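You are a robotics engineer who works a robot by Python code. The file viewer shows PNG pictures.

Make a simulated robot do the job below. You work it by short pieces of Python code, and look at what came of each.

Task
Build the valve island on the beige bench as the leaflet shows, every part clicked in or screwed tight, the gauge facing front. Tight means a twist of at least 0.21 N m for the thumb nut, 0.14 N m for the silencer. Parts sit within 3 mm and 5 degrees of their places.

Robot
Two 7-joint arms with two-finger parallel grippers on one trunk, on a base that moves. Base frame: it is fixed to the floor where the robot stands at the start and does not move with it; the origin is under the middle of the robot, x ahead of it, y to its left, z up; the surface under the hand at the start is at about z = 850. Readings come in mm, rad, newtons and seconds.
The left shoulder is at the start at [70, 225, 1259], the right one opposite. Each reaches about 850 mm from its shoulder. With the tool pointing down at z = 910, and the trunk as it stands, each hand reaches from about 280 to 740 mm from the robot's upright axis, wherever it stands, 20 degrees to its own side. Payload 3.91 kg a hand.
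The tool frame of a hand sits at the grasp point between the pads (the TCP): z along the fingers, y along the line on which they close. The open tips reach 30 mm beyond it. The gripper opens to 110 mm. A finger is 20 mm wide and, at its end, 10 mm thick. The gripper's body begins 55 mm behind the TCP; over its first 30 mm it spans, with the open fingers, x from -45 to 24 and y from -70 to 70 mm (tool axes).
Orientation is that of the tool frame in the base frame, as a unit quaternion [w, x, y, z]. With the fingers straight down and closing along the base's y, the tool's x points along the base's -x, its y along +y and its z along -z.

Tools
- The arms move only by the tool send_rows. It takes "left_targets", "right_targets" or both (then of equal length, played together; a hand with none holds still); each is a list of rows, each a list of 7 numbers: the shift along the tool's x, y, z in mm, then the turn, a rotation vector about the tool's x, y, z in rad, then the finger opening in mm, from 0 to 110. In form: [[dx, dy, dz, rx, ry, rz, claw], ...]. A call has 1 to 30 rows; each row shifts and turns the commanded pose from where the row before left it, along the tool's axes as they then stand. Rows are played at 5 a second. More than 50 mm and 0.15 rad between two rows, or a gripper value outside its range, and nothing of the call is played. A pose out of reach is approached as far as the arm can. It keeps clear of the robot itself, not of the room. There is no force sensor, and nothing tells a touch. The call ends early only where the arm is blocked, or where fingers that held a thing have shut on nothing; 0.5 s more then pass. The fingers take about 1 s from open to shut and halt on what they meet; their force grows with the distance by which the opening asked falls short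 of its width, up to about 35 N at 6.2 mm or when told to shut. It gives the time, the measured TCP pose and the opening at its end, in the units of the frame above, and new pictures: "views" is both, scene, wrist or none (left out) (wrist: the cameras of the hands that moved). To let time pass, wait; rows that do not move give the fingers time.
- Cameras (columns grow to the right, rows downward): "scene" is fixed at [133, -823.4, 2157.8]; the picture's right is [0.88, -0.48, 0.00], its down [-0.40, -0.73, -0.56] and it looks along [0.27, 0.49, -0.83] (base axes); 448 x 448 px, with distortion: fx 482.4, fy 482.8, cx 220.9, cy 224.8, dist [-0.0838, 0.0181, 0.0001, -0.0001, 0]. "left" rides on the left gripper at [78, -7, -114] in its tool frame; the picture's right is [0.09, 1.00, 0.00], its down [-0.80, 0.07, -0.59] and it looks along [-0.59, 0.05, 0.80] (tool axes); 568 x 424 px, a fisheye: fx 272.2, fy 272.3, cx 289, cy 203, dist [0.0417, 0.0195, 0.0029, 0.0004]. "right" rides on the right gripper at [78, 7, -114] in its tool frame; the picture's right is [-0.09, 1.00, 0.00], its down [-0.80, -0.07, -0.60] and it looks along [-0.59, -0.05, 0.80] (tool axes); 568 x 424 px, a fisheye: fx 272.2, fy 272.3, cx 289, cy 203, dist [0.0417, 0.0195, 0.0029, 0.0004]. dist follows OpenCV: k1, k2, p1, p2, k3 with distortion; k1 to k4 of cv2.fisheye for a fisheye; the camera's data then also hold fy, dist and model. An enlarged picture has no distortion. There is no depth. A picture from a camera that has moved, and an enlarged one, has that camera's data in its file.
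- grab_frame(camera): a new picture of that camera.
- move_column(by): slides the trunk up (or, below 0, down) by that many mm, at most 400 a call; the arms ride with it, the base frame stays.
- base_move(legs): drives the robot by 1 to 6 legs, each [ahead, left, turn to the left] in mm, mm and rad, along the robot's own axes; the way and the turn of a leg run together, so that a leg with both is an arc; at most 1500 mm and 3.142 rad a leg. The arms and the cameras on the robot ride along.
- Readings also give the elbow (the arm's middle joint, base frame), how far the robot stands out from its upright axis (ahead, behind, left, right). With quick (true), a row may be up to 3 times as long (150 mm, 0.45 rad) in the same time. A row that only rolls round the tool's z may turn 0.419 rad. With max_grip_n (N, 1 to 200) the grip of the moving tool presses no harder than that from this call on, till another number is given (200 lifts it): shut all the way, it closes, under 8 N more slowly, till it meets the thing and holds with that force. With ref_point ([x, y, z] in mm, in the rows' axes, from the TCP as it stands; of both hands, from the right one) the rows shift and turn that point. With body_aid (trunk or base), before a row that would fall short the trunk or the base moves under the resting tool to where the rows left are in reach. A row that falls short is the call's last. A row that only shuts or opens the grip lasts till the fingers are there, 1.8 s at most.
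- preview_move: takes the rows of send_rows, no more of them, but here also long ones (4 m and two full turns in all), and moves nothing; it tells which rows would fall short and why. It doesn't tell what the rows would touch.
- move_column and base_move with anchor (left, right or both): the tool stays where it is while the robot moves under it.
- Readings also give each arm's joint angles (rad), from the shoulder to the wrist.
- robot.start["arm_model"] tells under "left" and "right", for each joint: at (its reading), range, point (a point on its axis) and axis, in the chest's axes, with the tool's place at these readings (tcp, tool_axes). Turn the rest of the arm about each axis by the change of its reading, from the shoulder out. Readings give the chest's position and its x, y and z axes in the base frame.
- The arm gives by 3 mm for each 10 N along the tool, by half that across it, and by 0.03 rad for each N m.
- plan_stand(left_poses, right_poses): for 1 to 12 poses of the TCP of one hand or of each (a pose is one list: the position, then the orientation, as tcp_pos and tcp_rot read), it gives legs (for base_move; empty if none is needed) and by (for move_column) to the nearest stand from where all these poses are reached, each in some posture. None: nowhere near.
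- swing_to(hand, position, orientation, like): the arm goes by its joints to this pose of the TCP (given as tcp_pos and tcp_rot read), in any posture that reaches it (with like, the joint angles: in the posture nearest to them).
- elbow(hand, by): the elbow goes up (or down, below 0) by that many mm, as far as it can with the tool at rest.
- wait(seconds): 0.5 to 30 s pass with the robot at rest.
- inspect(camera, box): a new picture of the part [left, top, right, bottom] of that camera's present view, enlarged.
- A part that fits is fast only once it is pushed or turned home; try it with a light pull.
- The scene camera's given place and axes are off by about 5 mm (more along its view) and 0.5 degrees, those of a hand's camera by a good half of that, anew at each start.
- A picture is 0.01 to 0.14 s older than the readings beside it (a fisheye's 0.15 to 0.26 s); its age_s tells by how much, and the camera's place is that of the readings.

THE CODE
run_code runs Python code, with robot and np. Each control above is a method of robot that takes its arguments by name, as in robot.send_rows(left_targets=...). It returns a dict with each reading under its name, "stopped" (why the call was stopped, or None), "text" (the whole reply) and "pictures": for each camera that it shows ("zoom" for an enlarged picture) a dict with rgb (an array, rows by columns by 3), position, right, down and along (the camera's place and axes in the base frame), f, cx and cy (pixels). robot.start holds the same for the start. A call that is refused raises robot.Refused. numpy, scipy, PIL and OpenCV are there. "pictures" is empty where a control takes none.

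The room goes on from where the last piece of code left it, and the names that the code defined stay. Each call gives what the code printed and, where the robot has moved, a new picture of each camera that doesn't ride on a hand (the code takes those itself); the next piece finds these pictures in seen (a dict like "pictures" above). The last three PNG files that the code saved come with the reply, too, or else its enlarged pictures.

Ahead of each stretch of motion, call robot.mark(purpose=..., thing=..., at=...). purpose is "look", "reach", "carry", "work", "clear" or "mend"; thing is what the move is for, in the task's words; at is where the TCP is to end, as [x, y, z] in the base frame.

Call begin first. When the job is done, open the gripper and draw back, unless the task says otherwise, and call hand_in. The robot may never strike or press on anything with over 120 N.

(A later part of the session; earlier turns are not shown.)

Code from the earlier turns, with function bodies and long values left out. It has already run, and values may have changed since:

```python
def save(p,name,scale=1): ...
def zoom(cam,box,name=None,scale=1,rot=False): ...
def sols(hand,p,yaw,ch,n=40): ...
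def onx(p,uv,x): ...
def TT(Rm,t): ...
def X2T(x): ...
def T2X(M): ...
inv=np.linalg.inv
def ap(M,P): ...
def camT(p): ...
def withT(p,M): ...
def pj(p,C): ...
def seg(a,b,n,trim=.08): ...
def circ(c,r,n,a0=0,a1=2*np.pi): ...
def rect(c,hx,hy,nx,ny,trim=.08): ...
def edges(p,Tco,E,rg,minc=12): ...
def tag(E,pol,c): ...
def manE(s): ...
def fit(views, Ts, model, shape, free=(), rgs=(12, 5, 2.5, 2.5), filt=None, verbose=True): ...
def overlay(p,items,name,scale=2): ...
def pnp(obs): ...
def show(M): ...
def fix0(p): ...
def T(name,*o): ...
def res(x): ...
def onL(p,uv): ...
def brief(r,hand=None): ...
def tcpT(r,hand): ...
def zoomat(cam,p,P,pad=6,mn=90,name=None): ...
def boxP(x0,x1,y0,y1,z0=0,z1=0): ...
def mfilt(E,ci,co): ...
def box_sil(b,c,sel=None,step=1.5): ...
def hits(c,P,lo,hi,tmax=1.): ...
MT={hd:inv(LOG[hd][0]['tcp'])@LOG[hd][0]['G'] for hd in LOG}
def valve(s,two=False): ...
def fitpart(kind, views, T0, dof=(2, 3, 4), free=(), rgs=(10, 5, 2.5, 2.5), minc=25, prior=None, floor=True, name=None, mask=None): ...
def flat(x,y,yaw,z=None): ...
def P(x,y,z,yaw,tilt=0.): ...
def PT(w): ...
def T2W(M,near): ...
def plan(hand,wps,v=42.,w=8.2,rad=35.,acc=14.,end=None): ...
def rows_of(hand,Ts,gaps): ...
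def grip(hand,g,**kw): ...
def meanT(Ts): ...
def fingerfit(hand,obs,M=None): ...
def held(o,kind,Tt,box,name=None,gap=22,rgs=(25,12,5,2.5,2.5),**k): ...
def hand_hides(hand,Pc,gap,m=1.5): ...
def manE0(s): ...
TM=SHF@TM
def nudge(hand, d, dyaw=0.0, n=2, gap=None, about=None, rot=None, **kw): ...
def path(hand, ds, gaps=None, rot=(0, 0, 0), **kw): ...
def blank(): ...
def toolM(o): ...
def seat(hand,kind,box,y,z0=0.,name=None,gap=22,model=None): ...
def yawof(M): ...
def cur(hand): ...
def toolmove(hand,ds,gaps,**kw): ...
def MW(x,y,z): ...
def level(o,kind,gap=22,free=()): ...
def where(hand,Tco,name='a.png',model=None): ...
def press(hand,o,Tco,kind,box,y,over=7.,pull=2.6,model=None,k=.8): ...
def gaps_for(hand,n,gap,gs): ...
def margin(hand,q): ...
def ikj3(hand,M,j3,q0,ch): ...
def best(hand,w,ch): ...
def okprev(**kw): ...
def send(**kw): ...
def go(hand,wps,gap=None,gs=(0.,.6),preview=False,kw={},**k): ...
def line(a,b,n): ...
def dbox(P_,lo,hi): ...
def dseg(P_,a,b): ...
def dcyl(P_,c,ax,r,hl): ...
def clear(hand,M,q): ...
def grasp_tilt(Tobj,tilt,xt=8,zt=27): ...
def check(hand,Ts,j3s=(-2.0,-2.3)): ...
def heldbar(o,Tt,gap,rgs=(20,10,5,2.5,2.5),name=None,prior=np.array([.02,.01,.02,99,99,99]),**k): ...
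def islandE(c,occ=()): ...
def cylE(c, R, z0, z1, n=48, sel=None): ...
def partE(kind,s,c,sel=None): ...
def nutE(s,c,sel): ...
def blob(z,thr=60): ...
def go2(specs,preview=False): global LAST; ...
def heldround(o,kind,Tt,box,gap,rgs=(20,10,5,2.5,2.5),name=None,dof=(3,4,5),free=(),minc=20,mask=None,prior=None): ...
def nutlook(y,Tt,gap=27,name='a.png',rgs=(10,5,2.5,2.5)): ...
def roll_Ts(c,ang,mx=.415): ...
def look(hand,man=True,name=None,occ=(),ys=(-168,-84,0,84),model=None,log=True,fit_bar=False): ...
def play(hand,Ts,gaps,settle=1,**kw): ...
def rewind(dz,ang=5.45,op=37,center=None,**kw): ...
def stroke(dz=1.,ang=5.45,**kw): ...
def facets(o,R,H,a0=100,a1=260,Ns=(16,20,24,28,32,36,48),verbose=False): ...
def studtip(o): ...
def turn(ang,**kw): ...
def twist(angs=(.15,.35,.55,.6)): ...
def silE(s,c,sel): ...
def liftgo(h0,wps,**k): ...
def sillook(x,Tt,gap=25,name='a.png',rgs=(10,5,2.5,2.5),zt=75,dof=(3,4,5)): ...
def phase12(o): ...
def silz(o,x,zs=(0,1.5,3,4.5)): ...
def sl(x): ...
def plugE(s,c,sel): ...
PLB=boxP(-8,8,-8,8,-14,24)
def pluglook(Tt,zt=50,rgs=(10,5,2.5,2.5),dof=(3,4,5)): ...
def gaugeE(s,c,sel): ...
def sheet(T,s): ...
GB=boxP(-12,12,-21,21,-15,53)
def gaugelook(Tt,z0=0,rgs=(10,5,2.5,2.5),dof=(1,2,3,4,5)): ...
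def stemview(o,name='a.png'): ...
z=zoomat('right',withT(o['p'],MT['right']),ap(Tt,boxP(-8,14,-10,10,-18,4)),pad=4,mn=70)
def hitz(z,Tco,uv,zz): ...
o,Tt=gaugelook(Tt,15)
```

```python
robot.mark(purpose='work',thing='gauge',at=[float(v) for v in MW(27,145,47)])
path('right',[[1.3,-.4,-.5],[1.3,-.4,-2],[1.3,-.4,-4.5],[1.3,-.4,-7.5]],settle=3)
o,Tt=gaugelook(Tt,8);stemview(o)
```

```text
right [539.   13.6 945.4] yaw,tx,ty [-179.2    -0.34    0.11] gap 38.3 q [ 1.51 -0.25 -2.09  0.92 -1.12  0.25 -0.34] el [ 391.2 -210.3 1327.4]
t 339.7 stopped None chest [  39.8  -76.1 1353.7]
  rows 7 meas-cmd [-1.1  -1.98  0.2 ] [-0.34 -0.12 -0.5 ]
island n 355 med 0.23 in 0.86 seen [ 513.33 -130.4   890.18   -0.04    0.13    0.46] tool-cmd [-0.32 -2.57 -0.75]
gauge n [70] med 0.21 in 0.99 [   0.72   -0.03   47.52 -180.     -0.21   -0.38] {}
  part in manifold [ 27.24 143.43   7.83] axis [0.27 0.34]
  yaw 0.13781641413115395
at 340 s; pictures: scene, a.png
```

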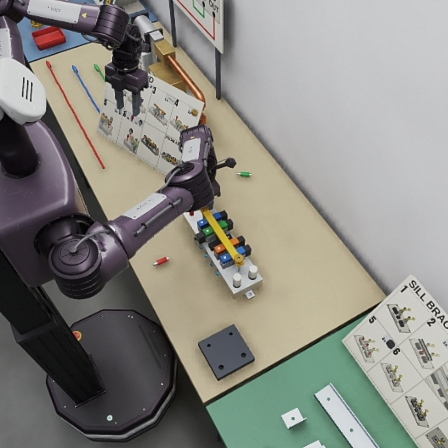

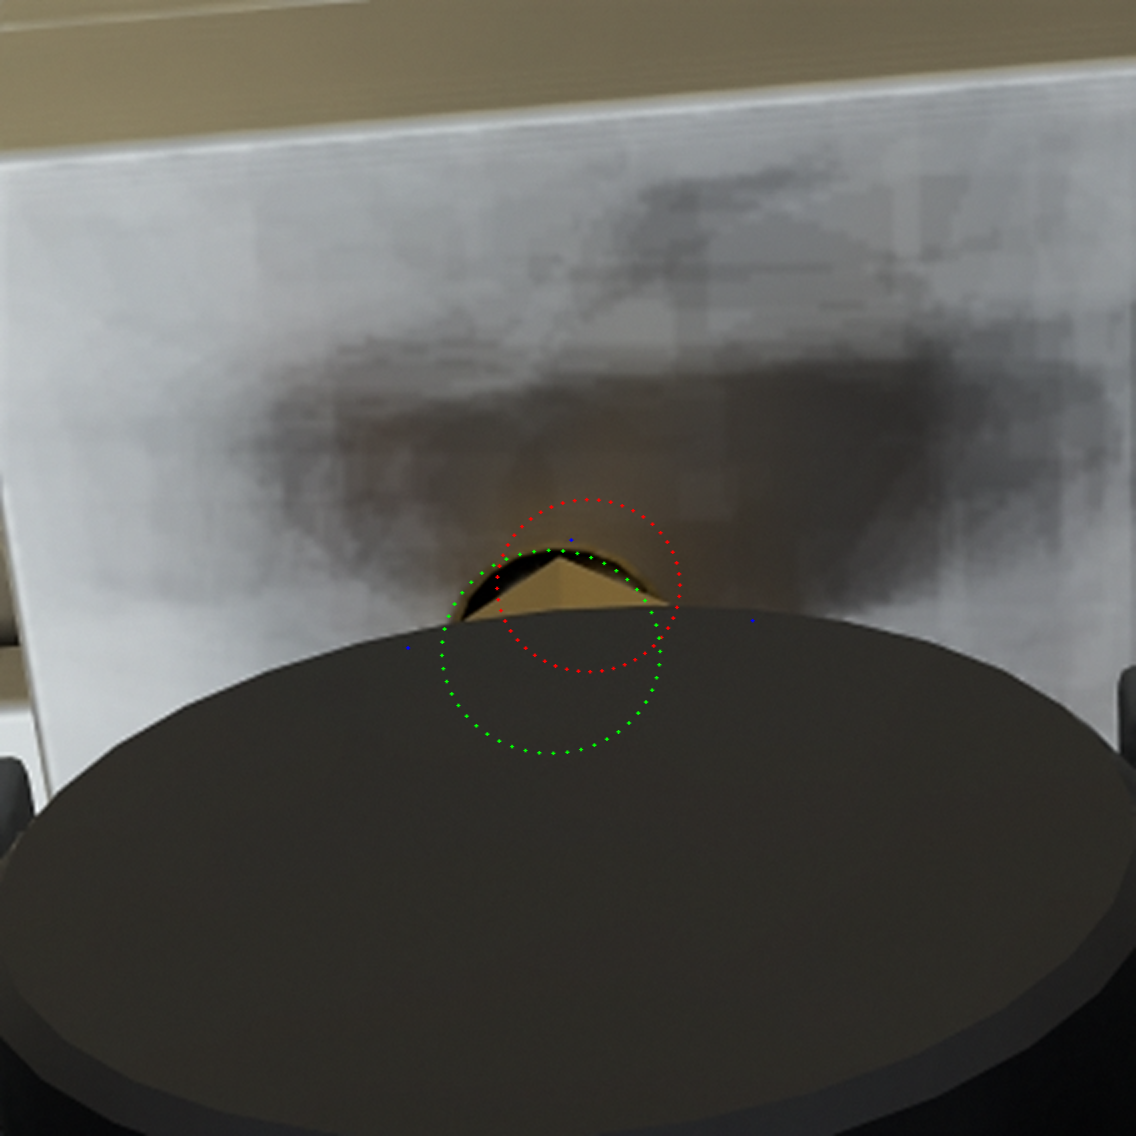

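```python
path('right',[[0,.4,-3],[0,.5,-6],[0,.5,-9],[0,.5,-12],[0,.5,-15]],settle=3)
o,Tt=gaugelook(Tt,0)
```

```text
right [539.3  14.4 936.9] yaw,tx,ty [-179.2    -0.57   -0.  ] gap 38.3 q [ 1.48 -0.28 -2.11  0.87 -1.12  0.25 -0.35] el [ 385.2 -200.5 1318. ]
t 341.4 stopped None chest [  36.2  -76.1 1353.4]
  rows 8 meas-cmd [-0.79 -1.68  6.7 ] [-0.57 -0.   -0.5 ]
island n 353 med 0.23 in 0.88 seen [ 512.97 -130.71  889.29   -0.      0.11    0.45] tool-cmd [-0.51 -2.09  6.6 ]
gauge n [65] med 0.21 in 0.97 [  0.68  -0.03  47.49 180.     0.25   0.5 ] {}
  part in manifold [ 27.19 144.2    0.21] axis [0.15 0.61]
  yaw 0.1102389491985634
at 341 s; pictures: scene, a.png
```

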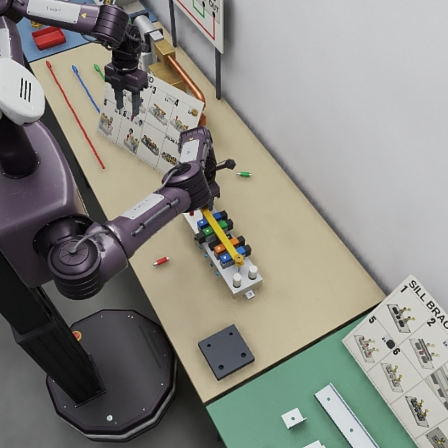

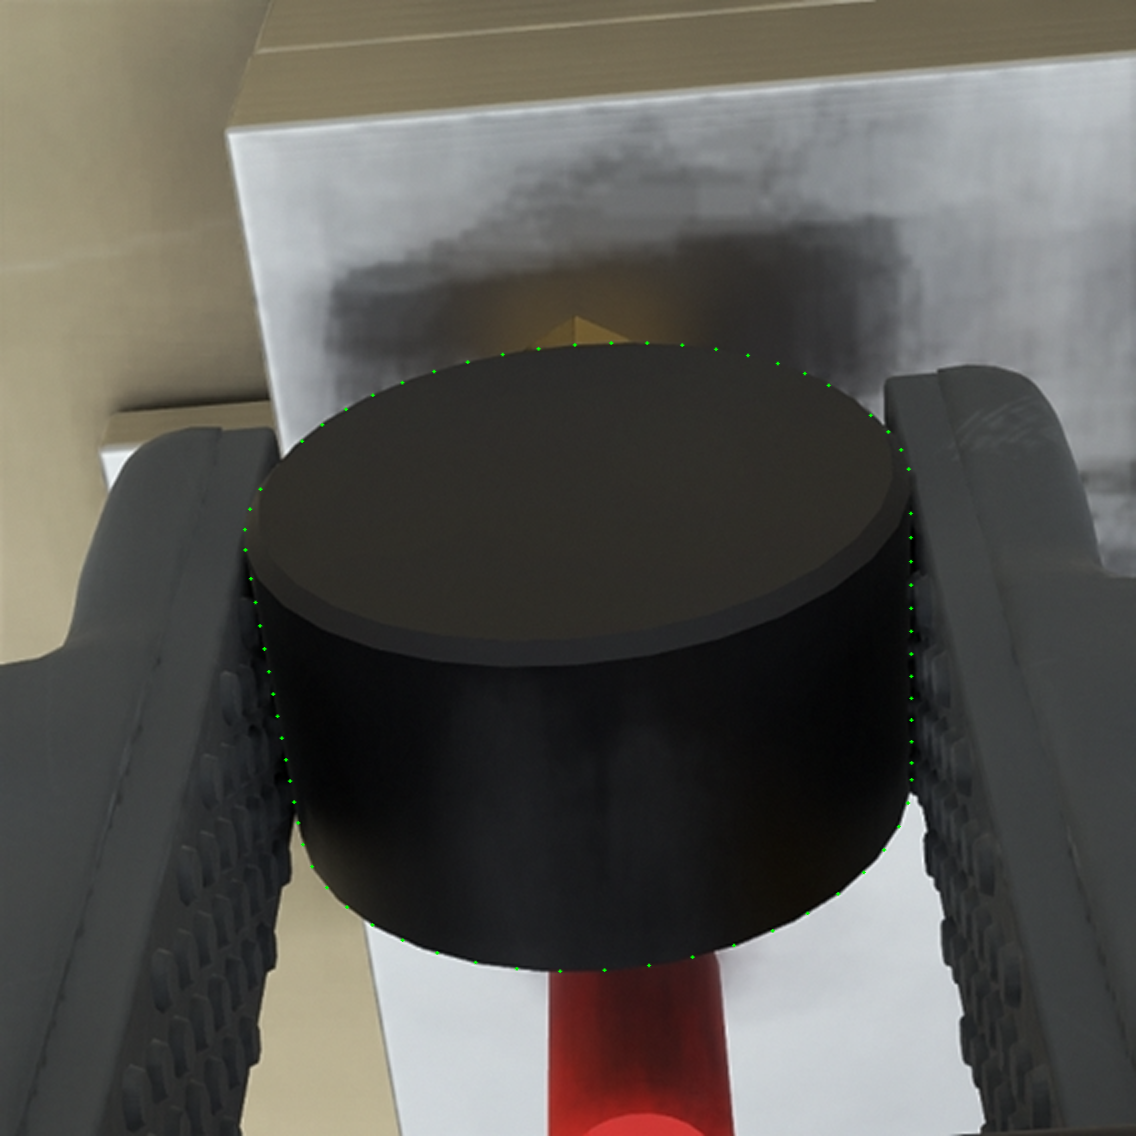

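```python
path('right',[[0,0,3.8],[0,0,7],[0,0,8.5],[0,0,9.5]],settle=3)
o,Tt=gaugelook(Tt,0)
```

```text
right [539.4  14.4 936.9] yaw,tx,ty [-179.2    -0.57   -0.  ] gap 38.3 q [ 1.49 -0.27 -2.1   0.89 -1.12  0.24 -0.34] el [ 385.6 -205.2 1320.7]
t 342.9 stopped None chest [  40.3  -76.  1354.3]
  rows 7 meas-cmd [-0.69 -1.68 -2.8 ] [-0.57 -0.   -0.5 ]
island n 355 med 0.25 in 0.89 seen [ 512.95 -130.76  889.25   -0.      0.11    0.45] tool-cmd [-0.44 -2.04 -2.87]
gauge n [65] med 0.2 in 0.97 [  0.68  -0.03  47.48 180.     0.26   0.53] {}
  part in manifold [ 27.24 144.24   0.25] axis [0.19 0.61]
  yaw 0.10150782614561502
at 343 s; pictures: scene, a.png
```

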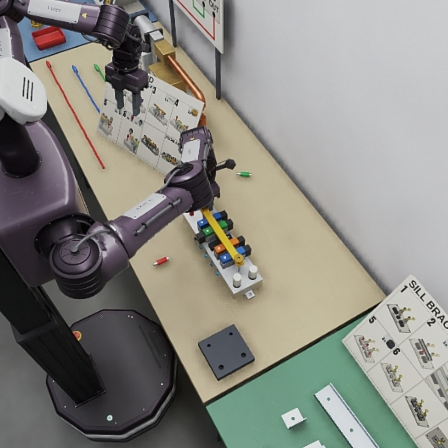

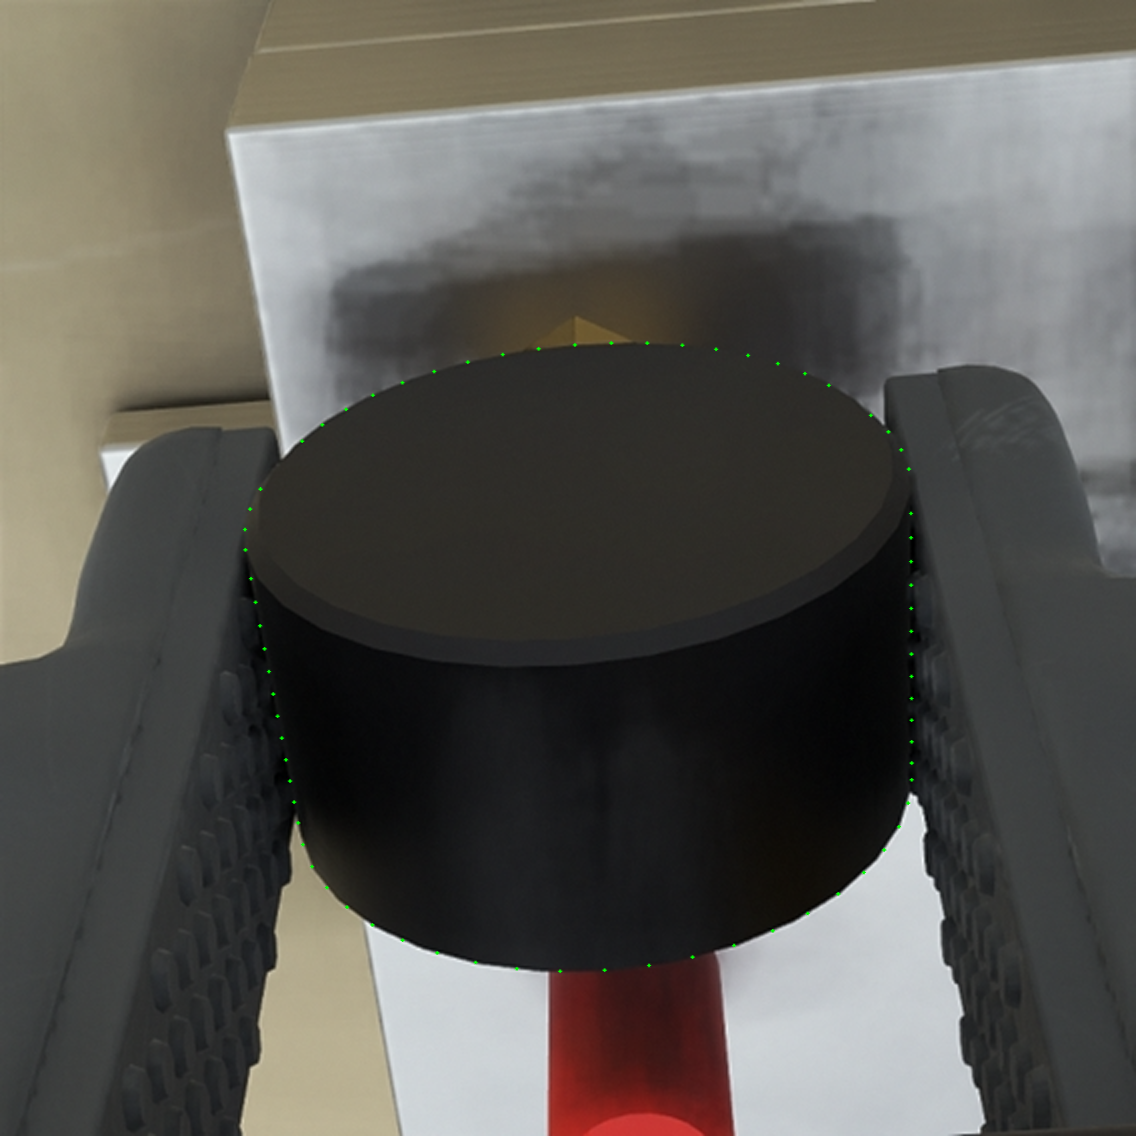

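```python
tl=15 if PT(P(0,0,0,180,15))[0,2]>0 else -15
c=cur('right');wps=[P(c[0]+2,c[1],1030,180),P(440,-150,1120,180,tl)]
go('right',wps,rad=30,preview=True)
robot.mark(purpose='clear',thing='gauge',at=[440.,-150.,1120.])
toolmove('right',[[.5,0,2.6],[.5,0,2.6]],[0,50],settle=0)
r=go('right',wps,rad=30,kw=dict(settle=3))
o=look('right',occ=[([-36,136,0],[-18,154,25]),([12,122,8],[44,168,56])])
z=zoomat('right',o['p'],ap(TM,boxP(-60,60,-180,180,-40,75)),name='a.png')
ol=look('left',man=False)
z=zoomat('left',ol['p'],ap(TM,boxP(-60,60,-180,180,-40,75)),name='b.png')
z=zoom('scene',[160,180,290,310],'c.png',2)
```

```text
11 every row is in reach
right [538.8  14.4 937.3] yaw,tx,ty [-179.08   -0.23   -0.23] gap 49.6 q [ 1.49 -0.26 -2.1   0.9  -1.11  0.23 -0.34] el [ 387.  -206.5 1323.3]
t 343.8 stopped None chest [  39.5  -76.  1353.8]
  rows 2 meas-cmd [-1.79 -1.68  0.2 ] [-0.23  0.23 -0.62]
right [ 441.3 -150.6 1120.8] yaw,tx,ty [-179.74   -0.2   -14.82] gap 49.6 q [ 2.05  0.47 -1.96  2.19 -1.23 -0.    0.11] el [ 355.8 -417.1 1475.7]
t 347.5 stopped None chest [  38.3  -78.  1352.7]
  rows 14 meas-cmd [ 1.3 -0.6  0.8] [-0.2  -0.18 -0.26]
island n 1208 med 0.43 in 0.82 seen [ 513.5  -130.2   888.25    0.03    0.2     0.39] tool-cmd [ 0.25 -0.75  1.15]
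at 347 s; pictures: scene, a.png, b.png, c.png
```

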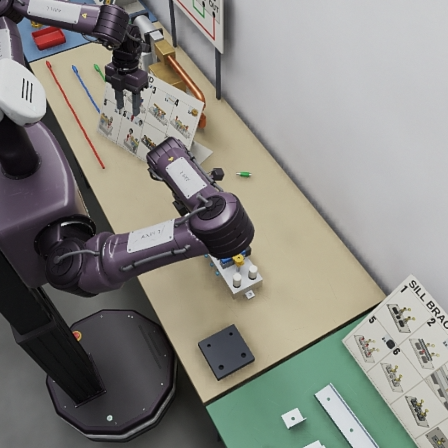

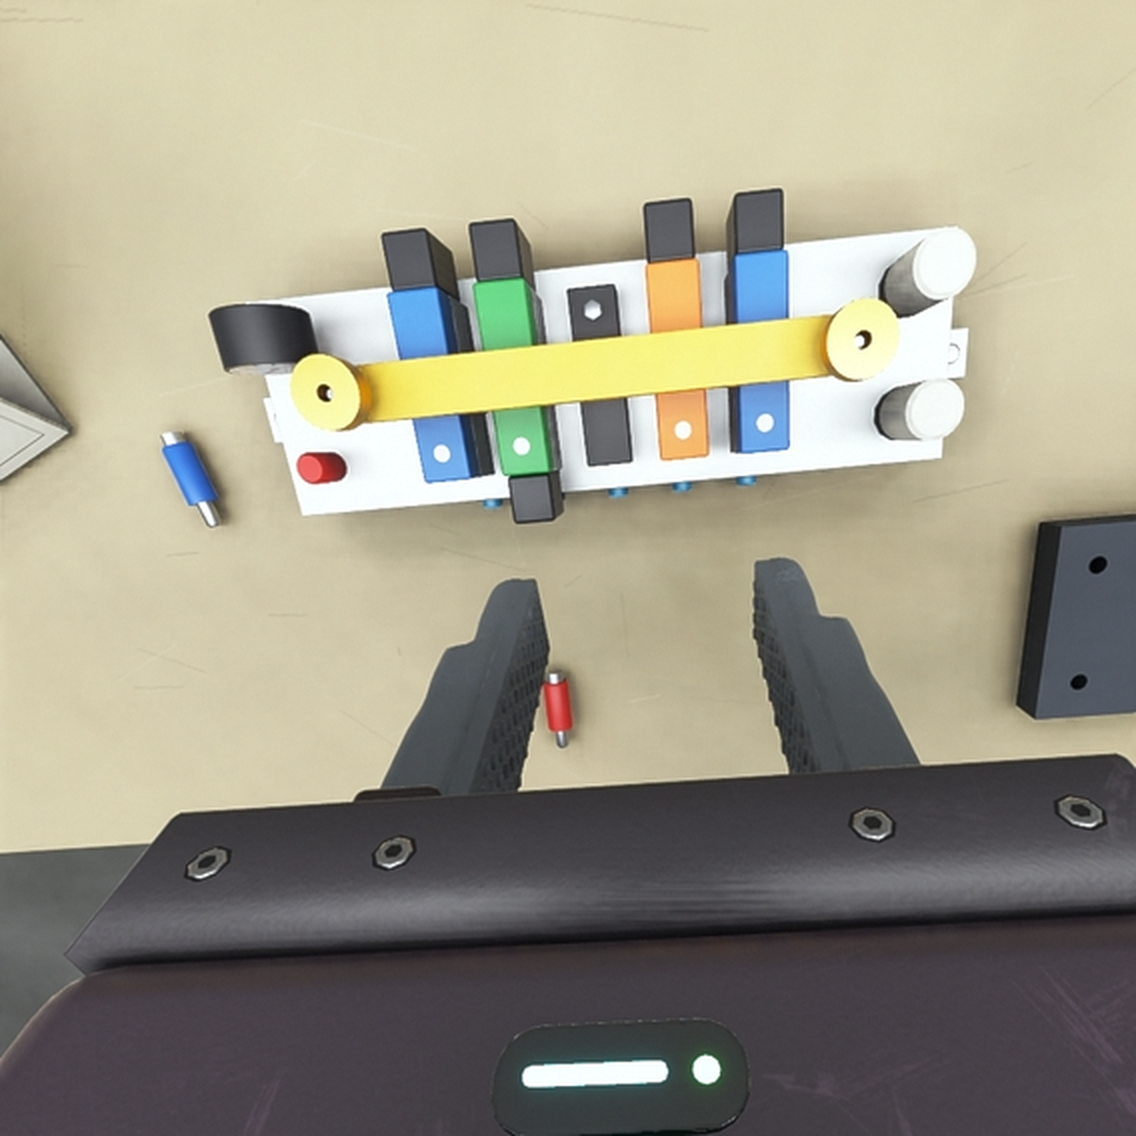

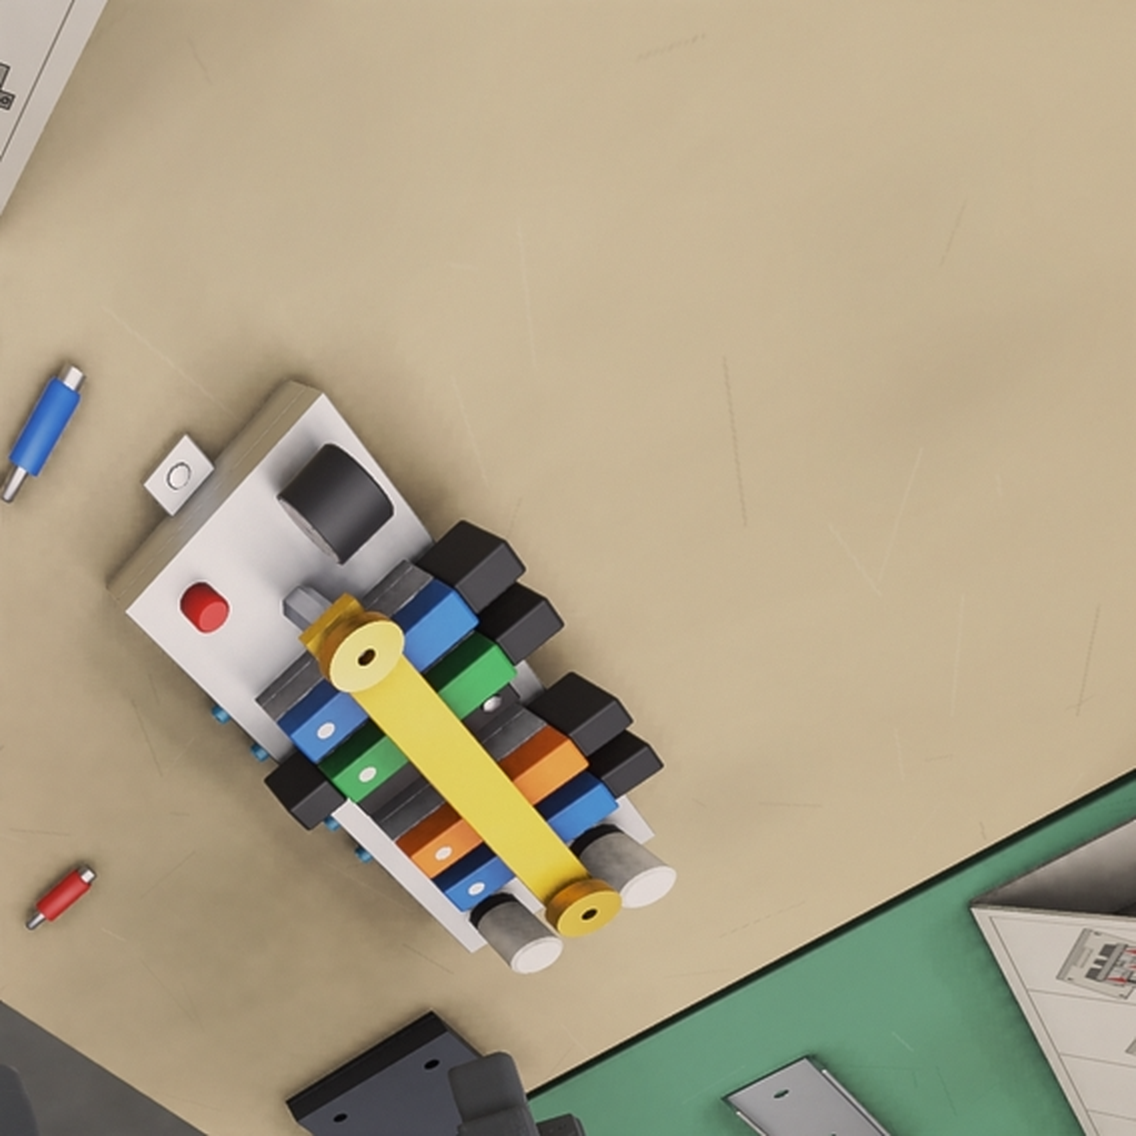

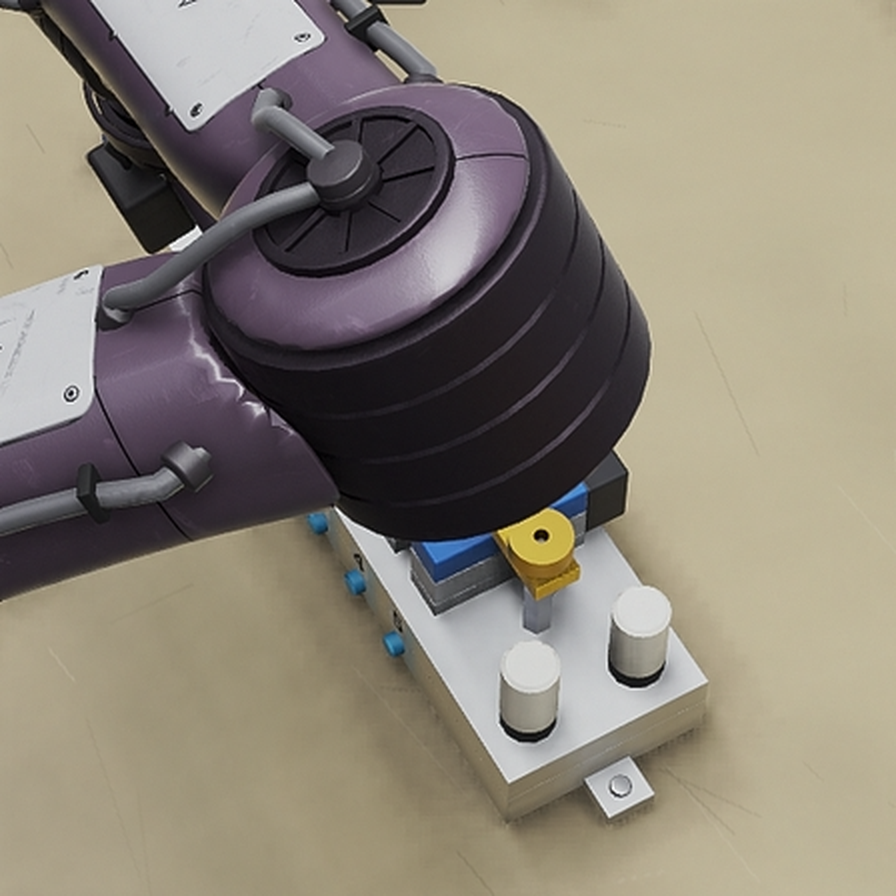

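```python
Tg0=TT(np.eye(3),[27,145,0]);Cm=inv(o['Tcm'])
z=zoomat('right',withT(o['p'],Cm),ap(Tg0,GB),pad=10,name='a.png')
fitpart('gauge',[(z,Cm,None,0)],Tg0,dof=(2,3,4),rgs=(8,5,2.5),minc=10,floor=False)
Tp0=TT(np.eye(3),[-27,145,0.5]);z=zoomat('right',withT(o['p'],Cm),ap(Tp0,PLB),pad=10)
fitpart('plug',[(z,Cm,None,0)],Tp0,dof=(3,4),rgs=(8,5,2.5),minc=10,floor=False)
save(ol['p'],'b.png',2)
z=zoom('scene',[90,65,210,185],'c.png',2)
```

```text
gauge n [110] med 0.2 in 0.95 [ 27.12 144.83   0.     0.     0.     0.04] {}
plug n [132] med 0.25 in 0.82 [-26.92 144.6    0.5    0.     0.     0.  ] {}
at 347 s; pictures: a.png, b.png, c.png
```

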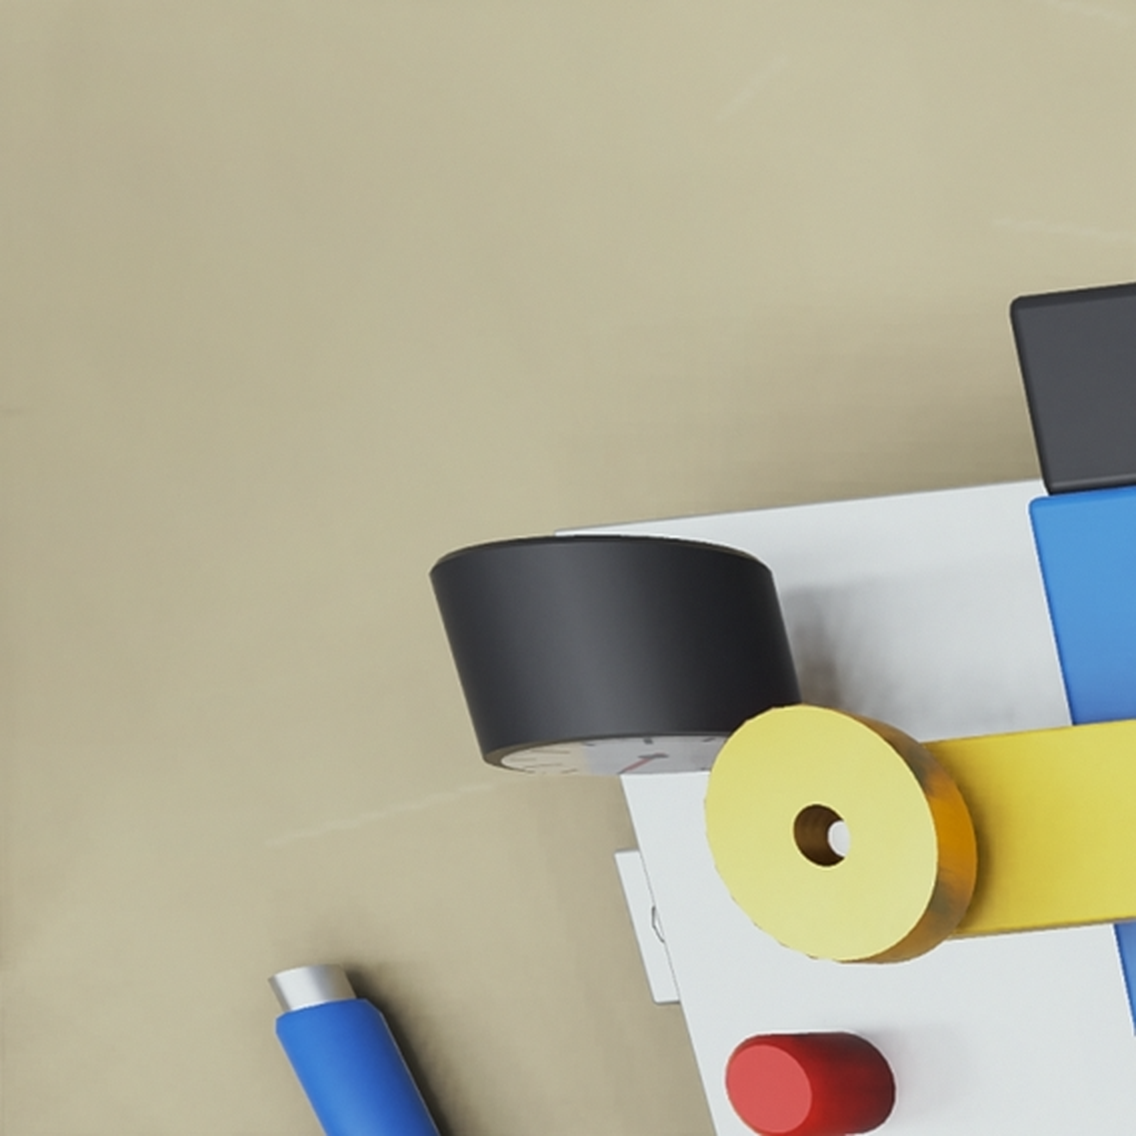

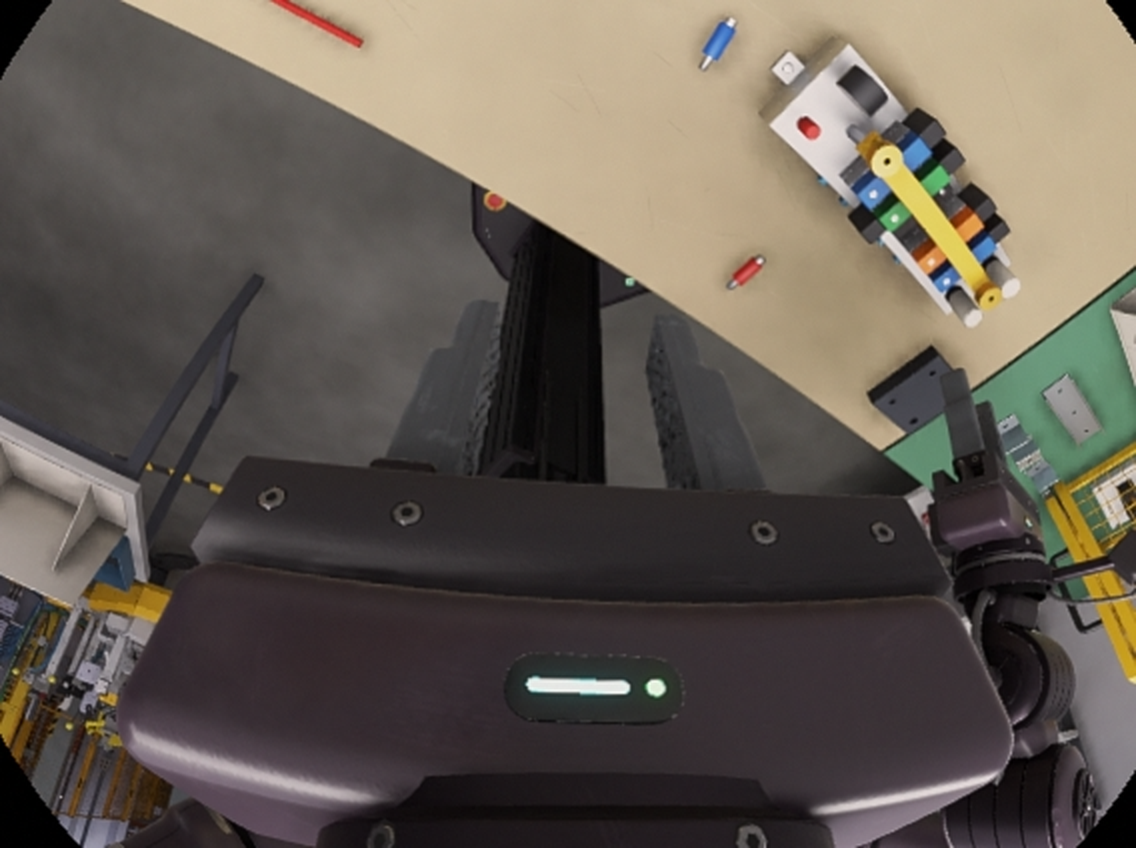

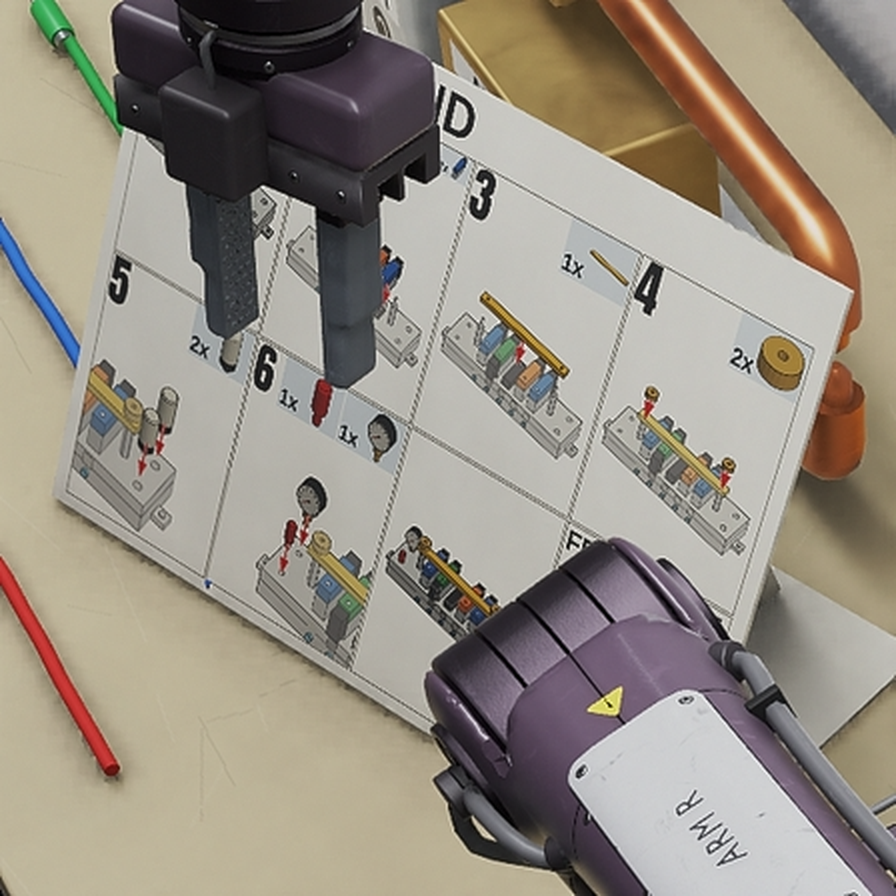

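Request:
hand_in()

```text
Handed in.
```

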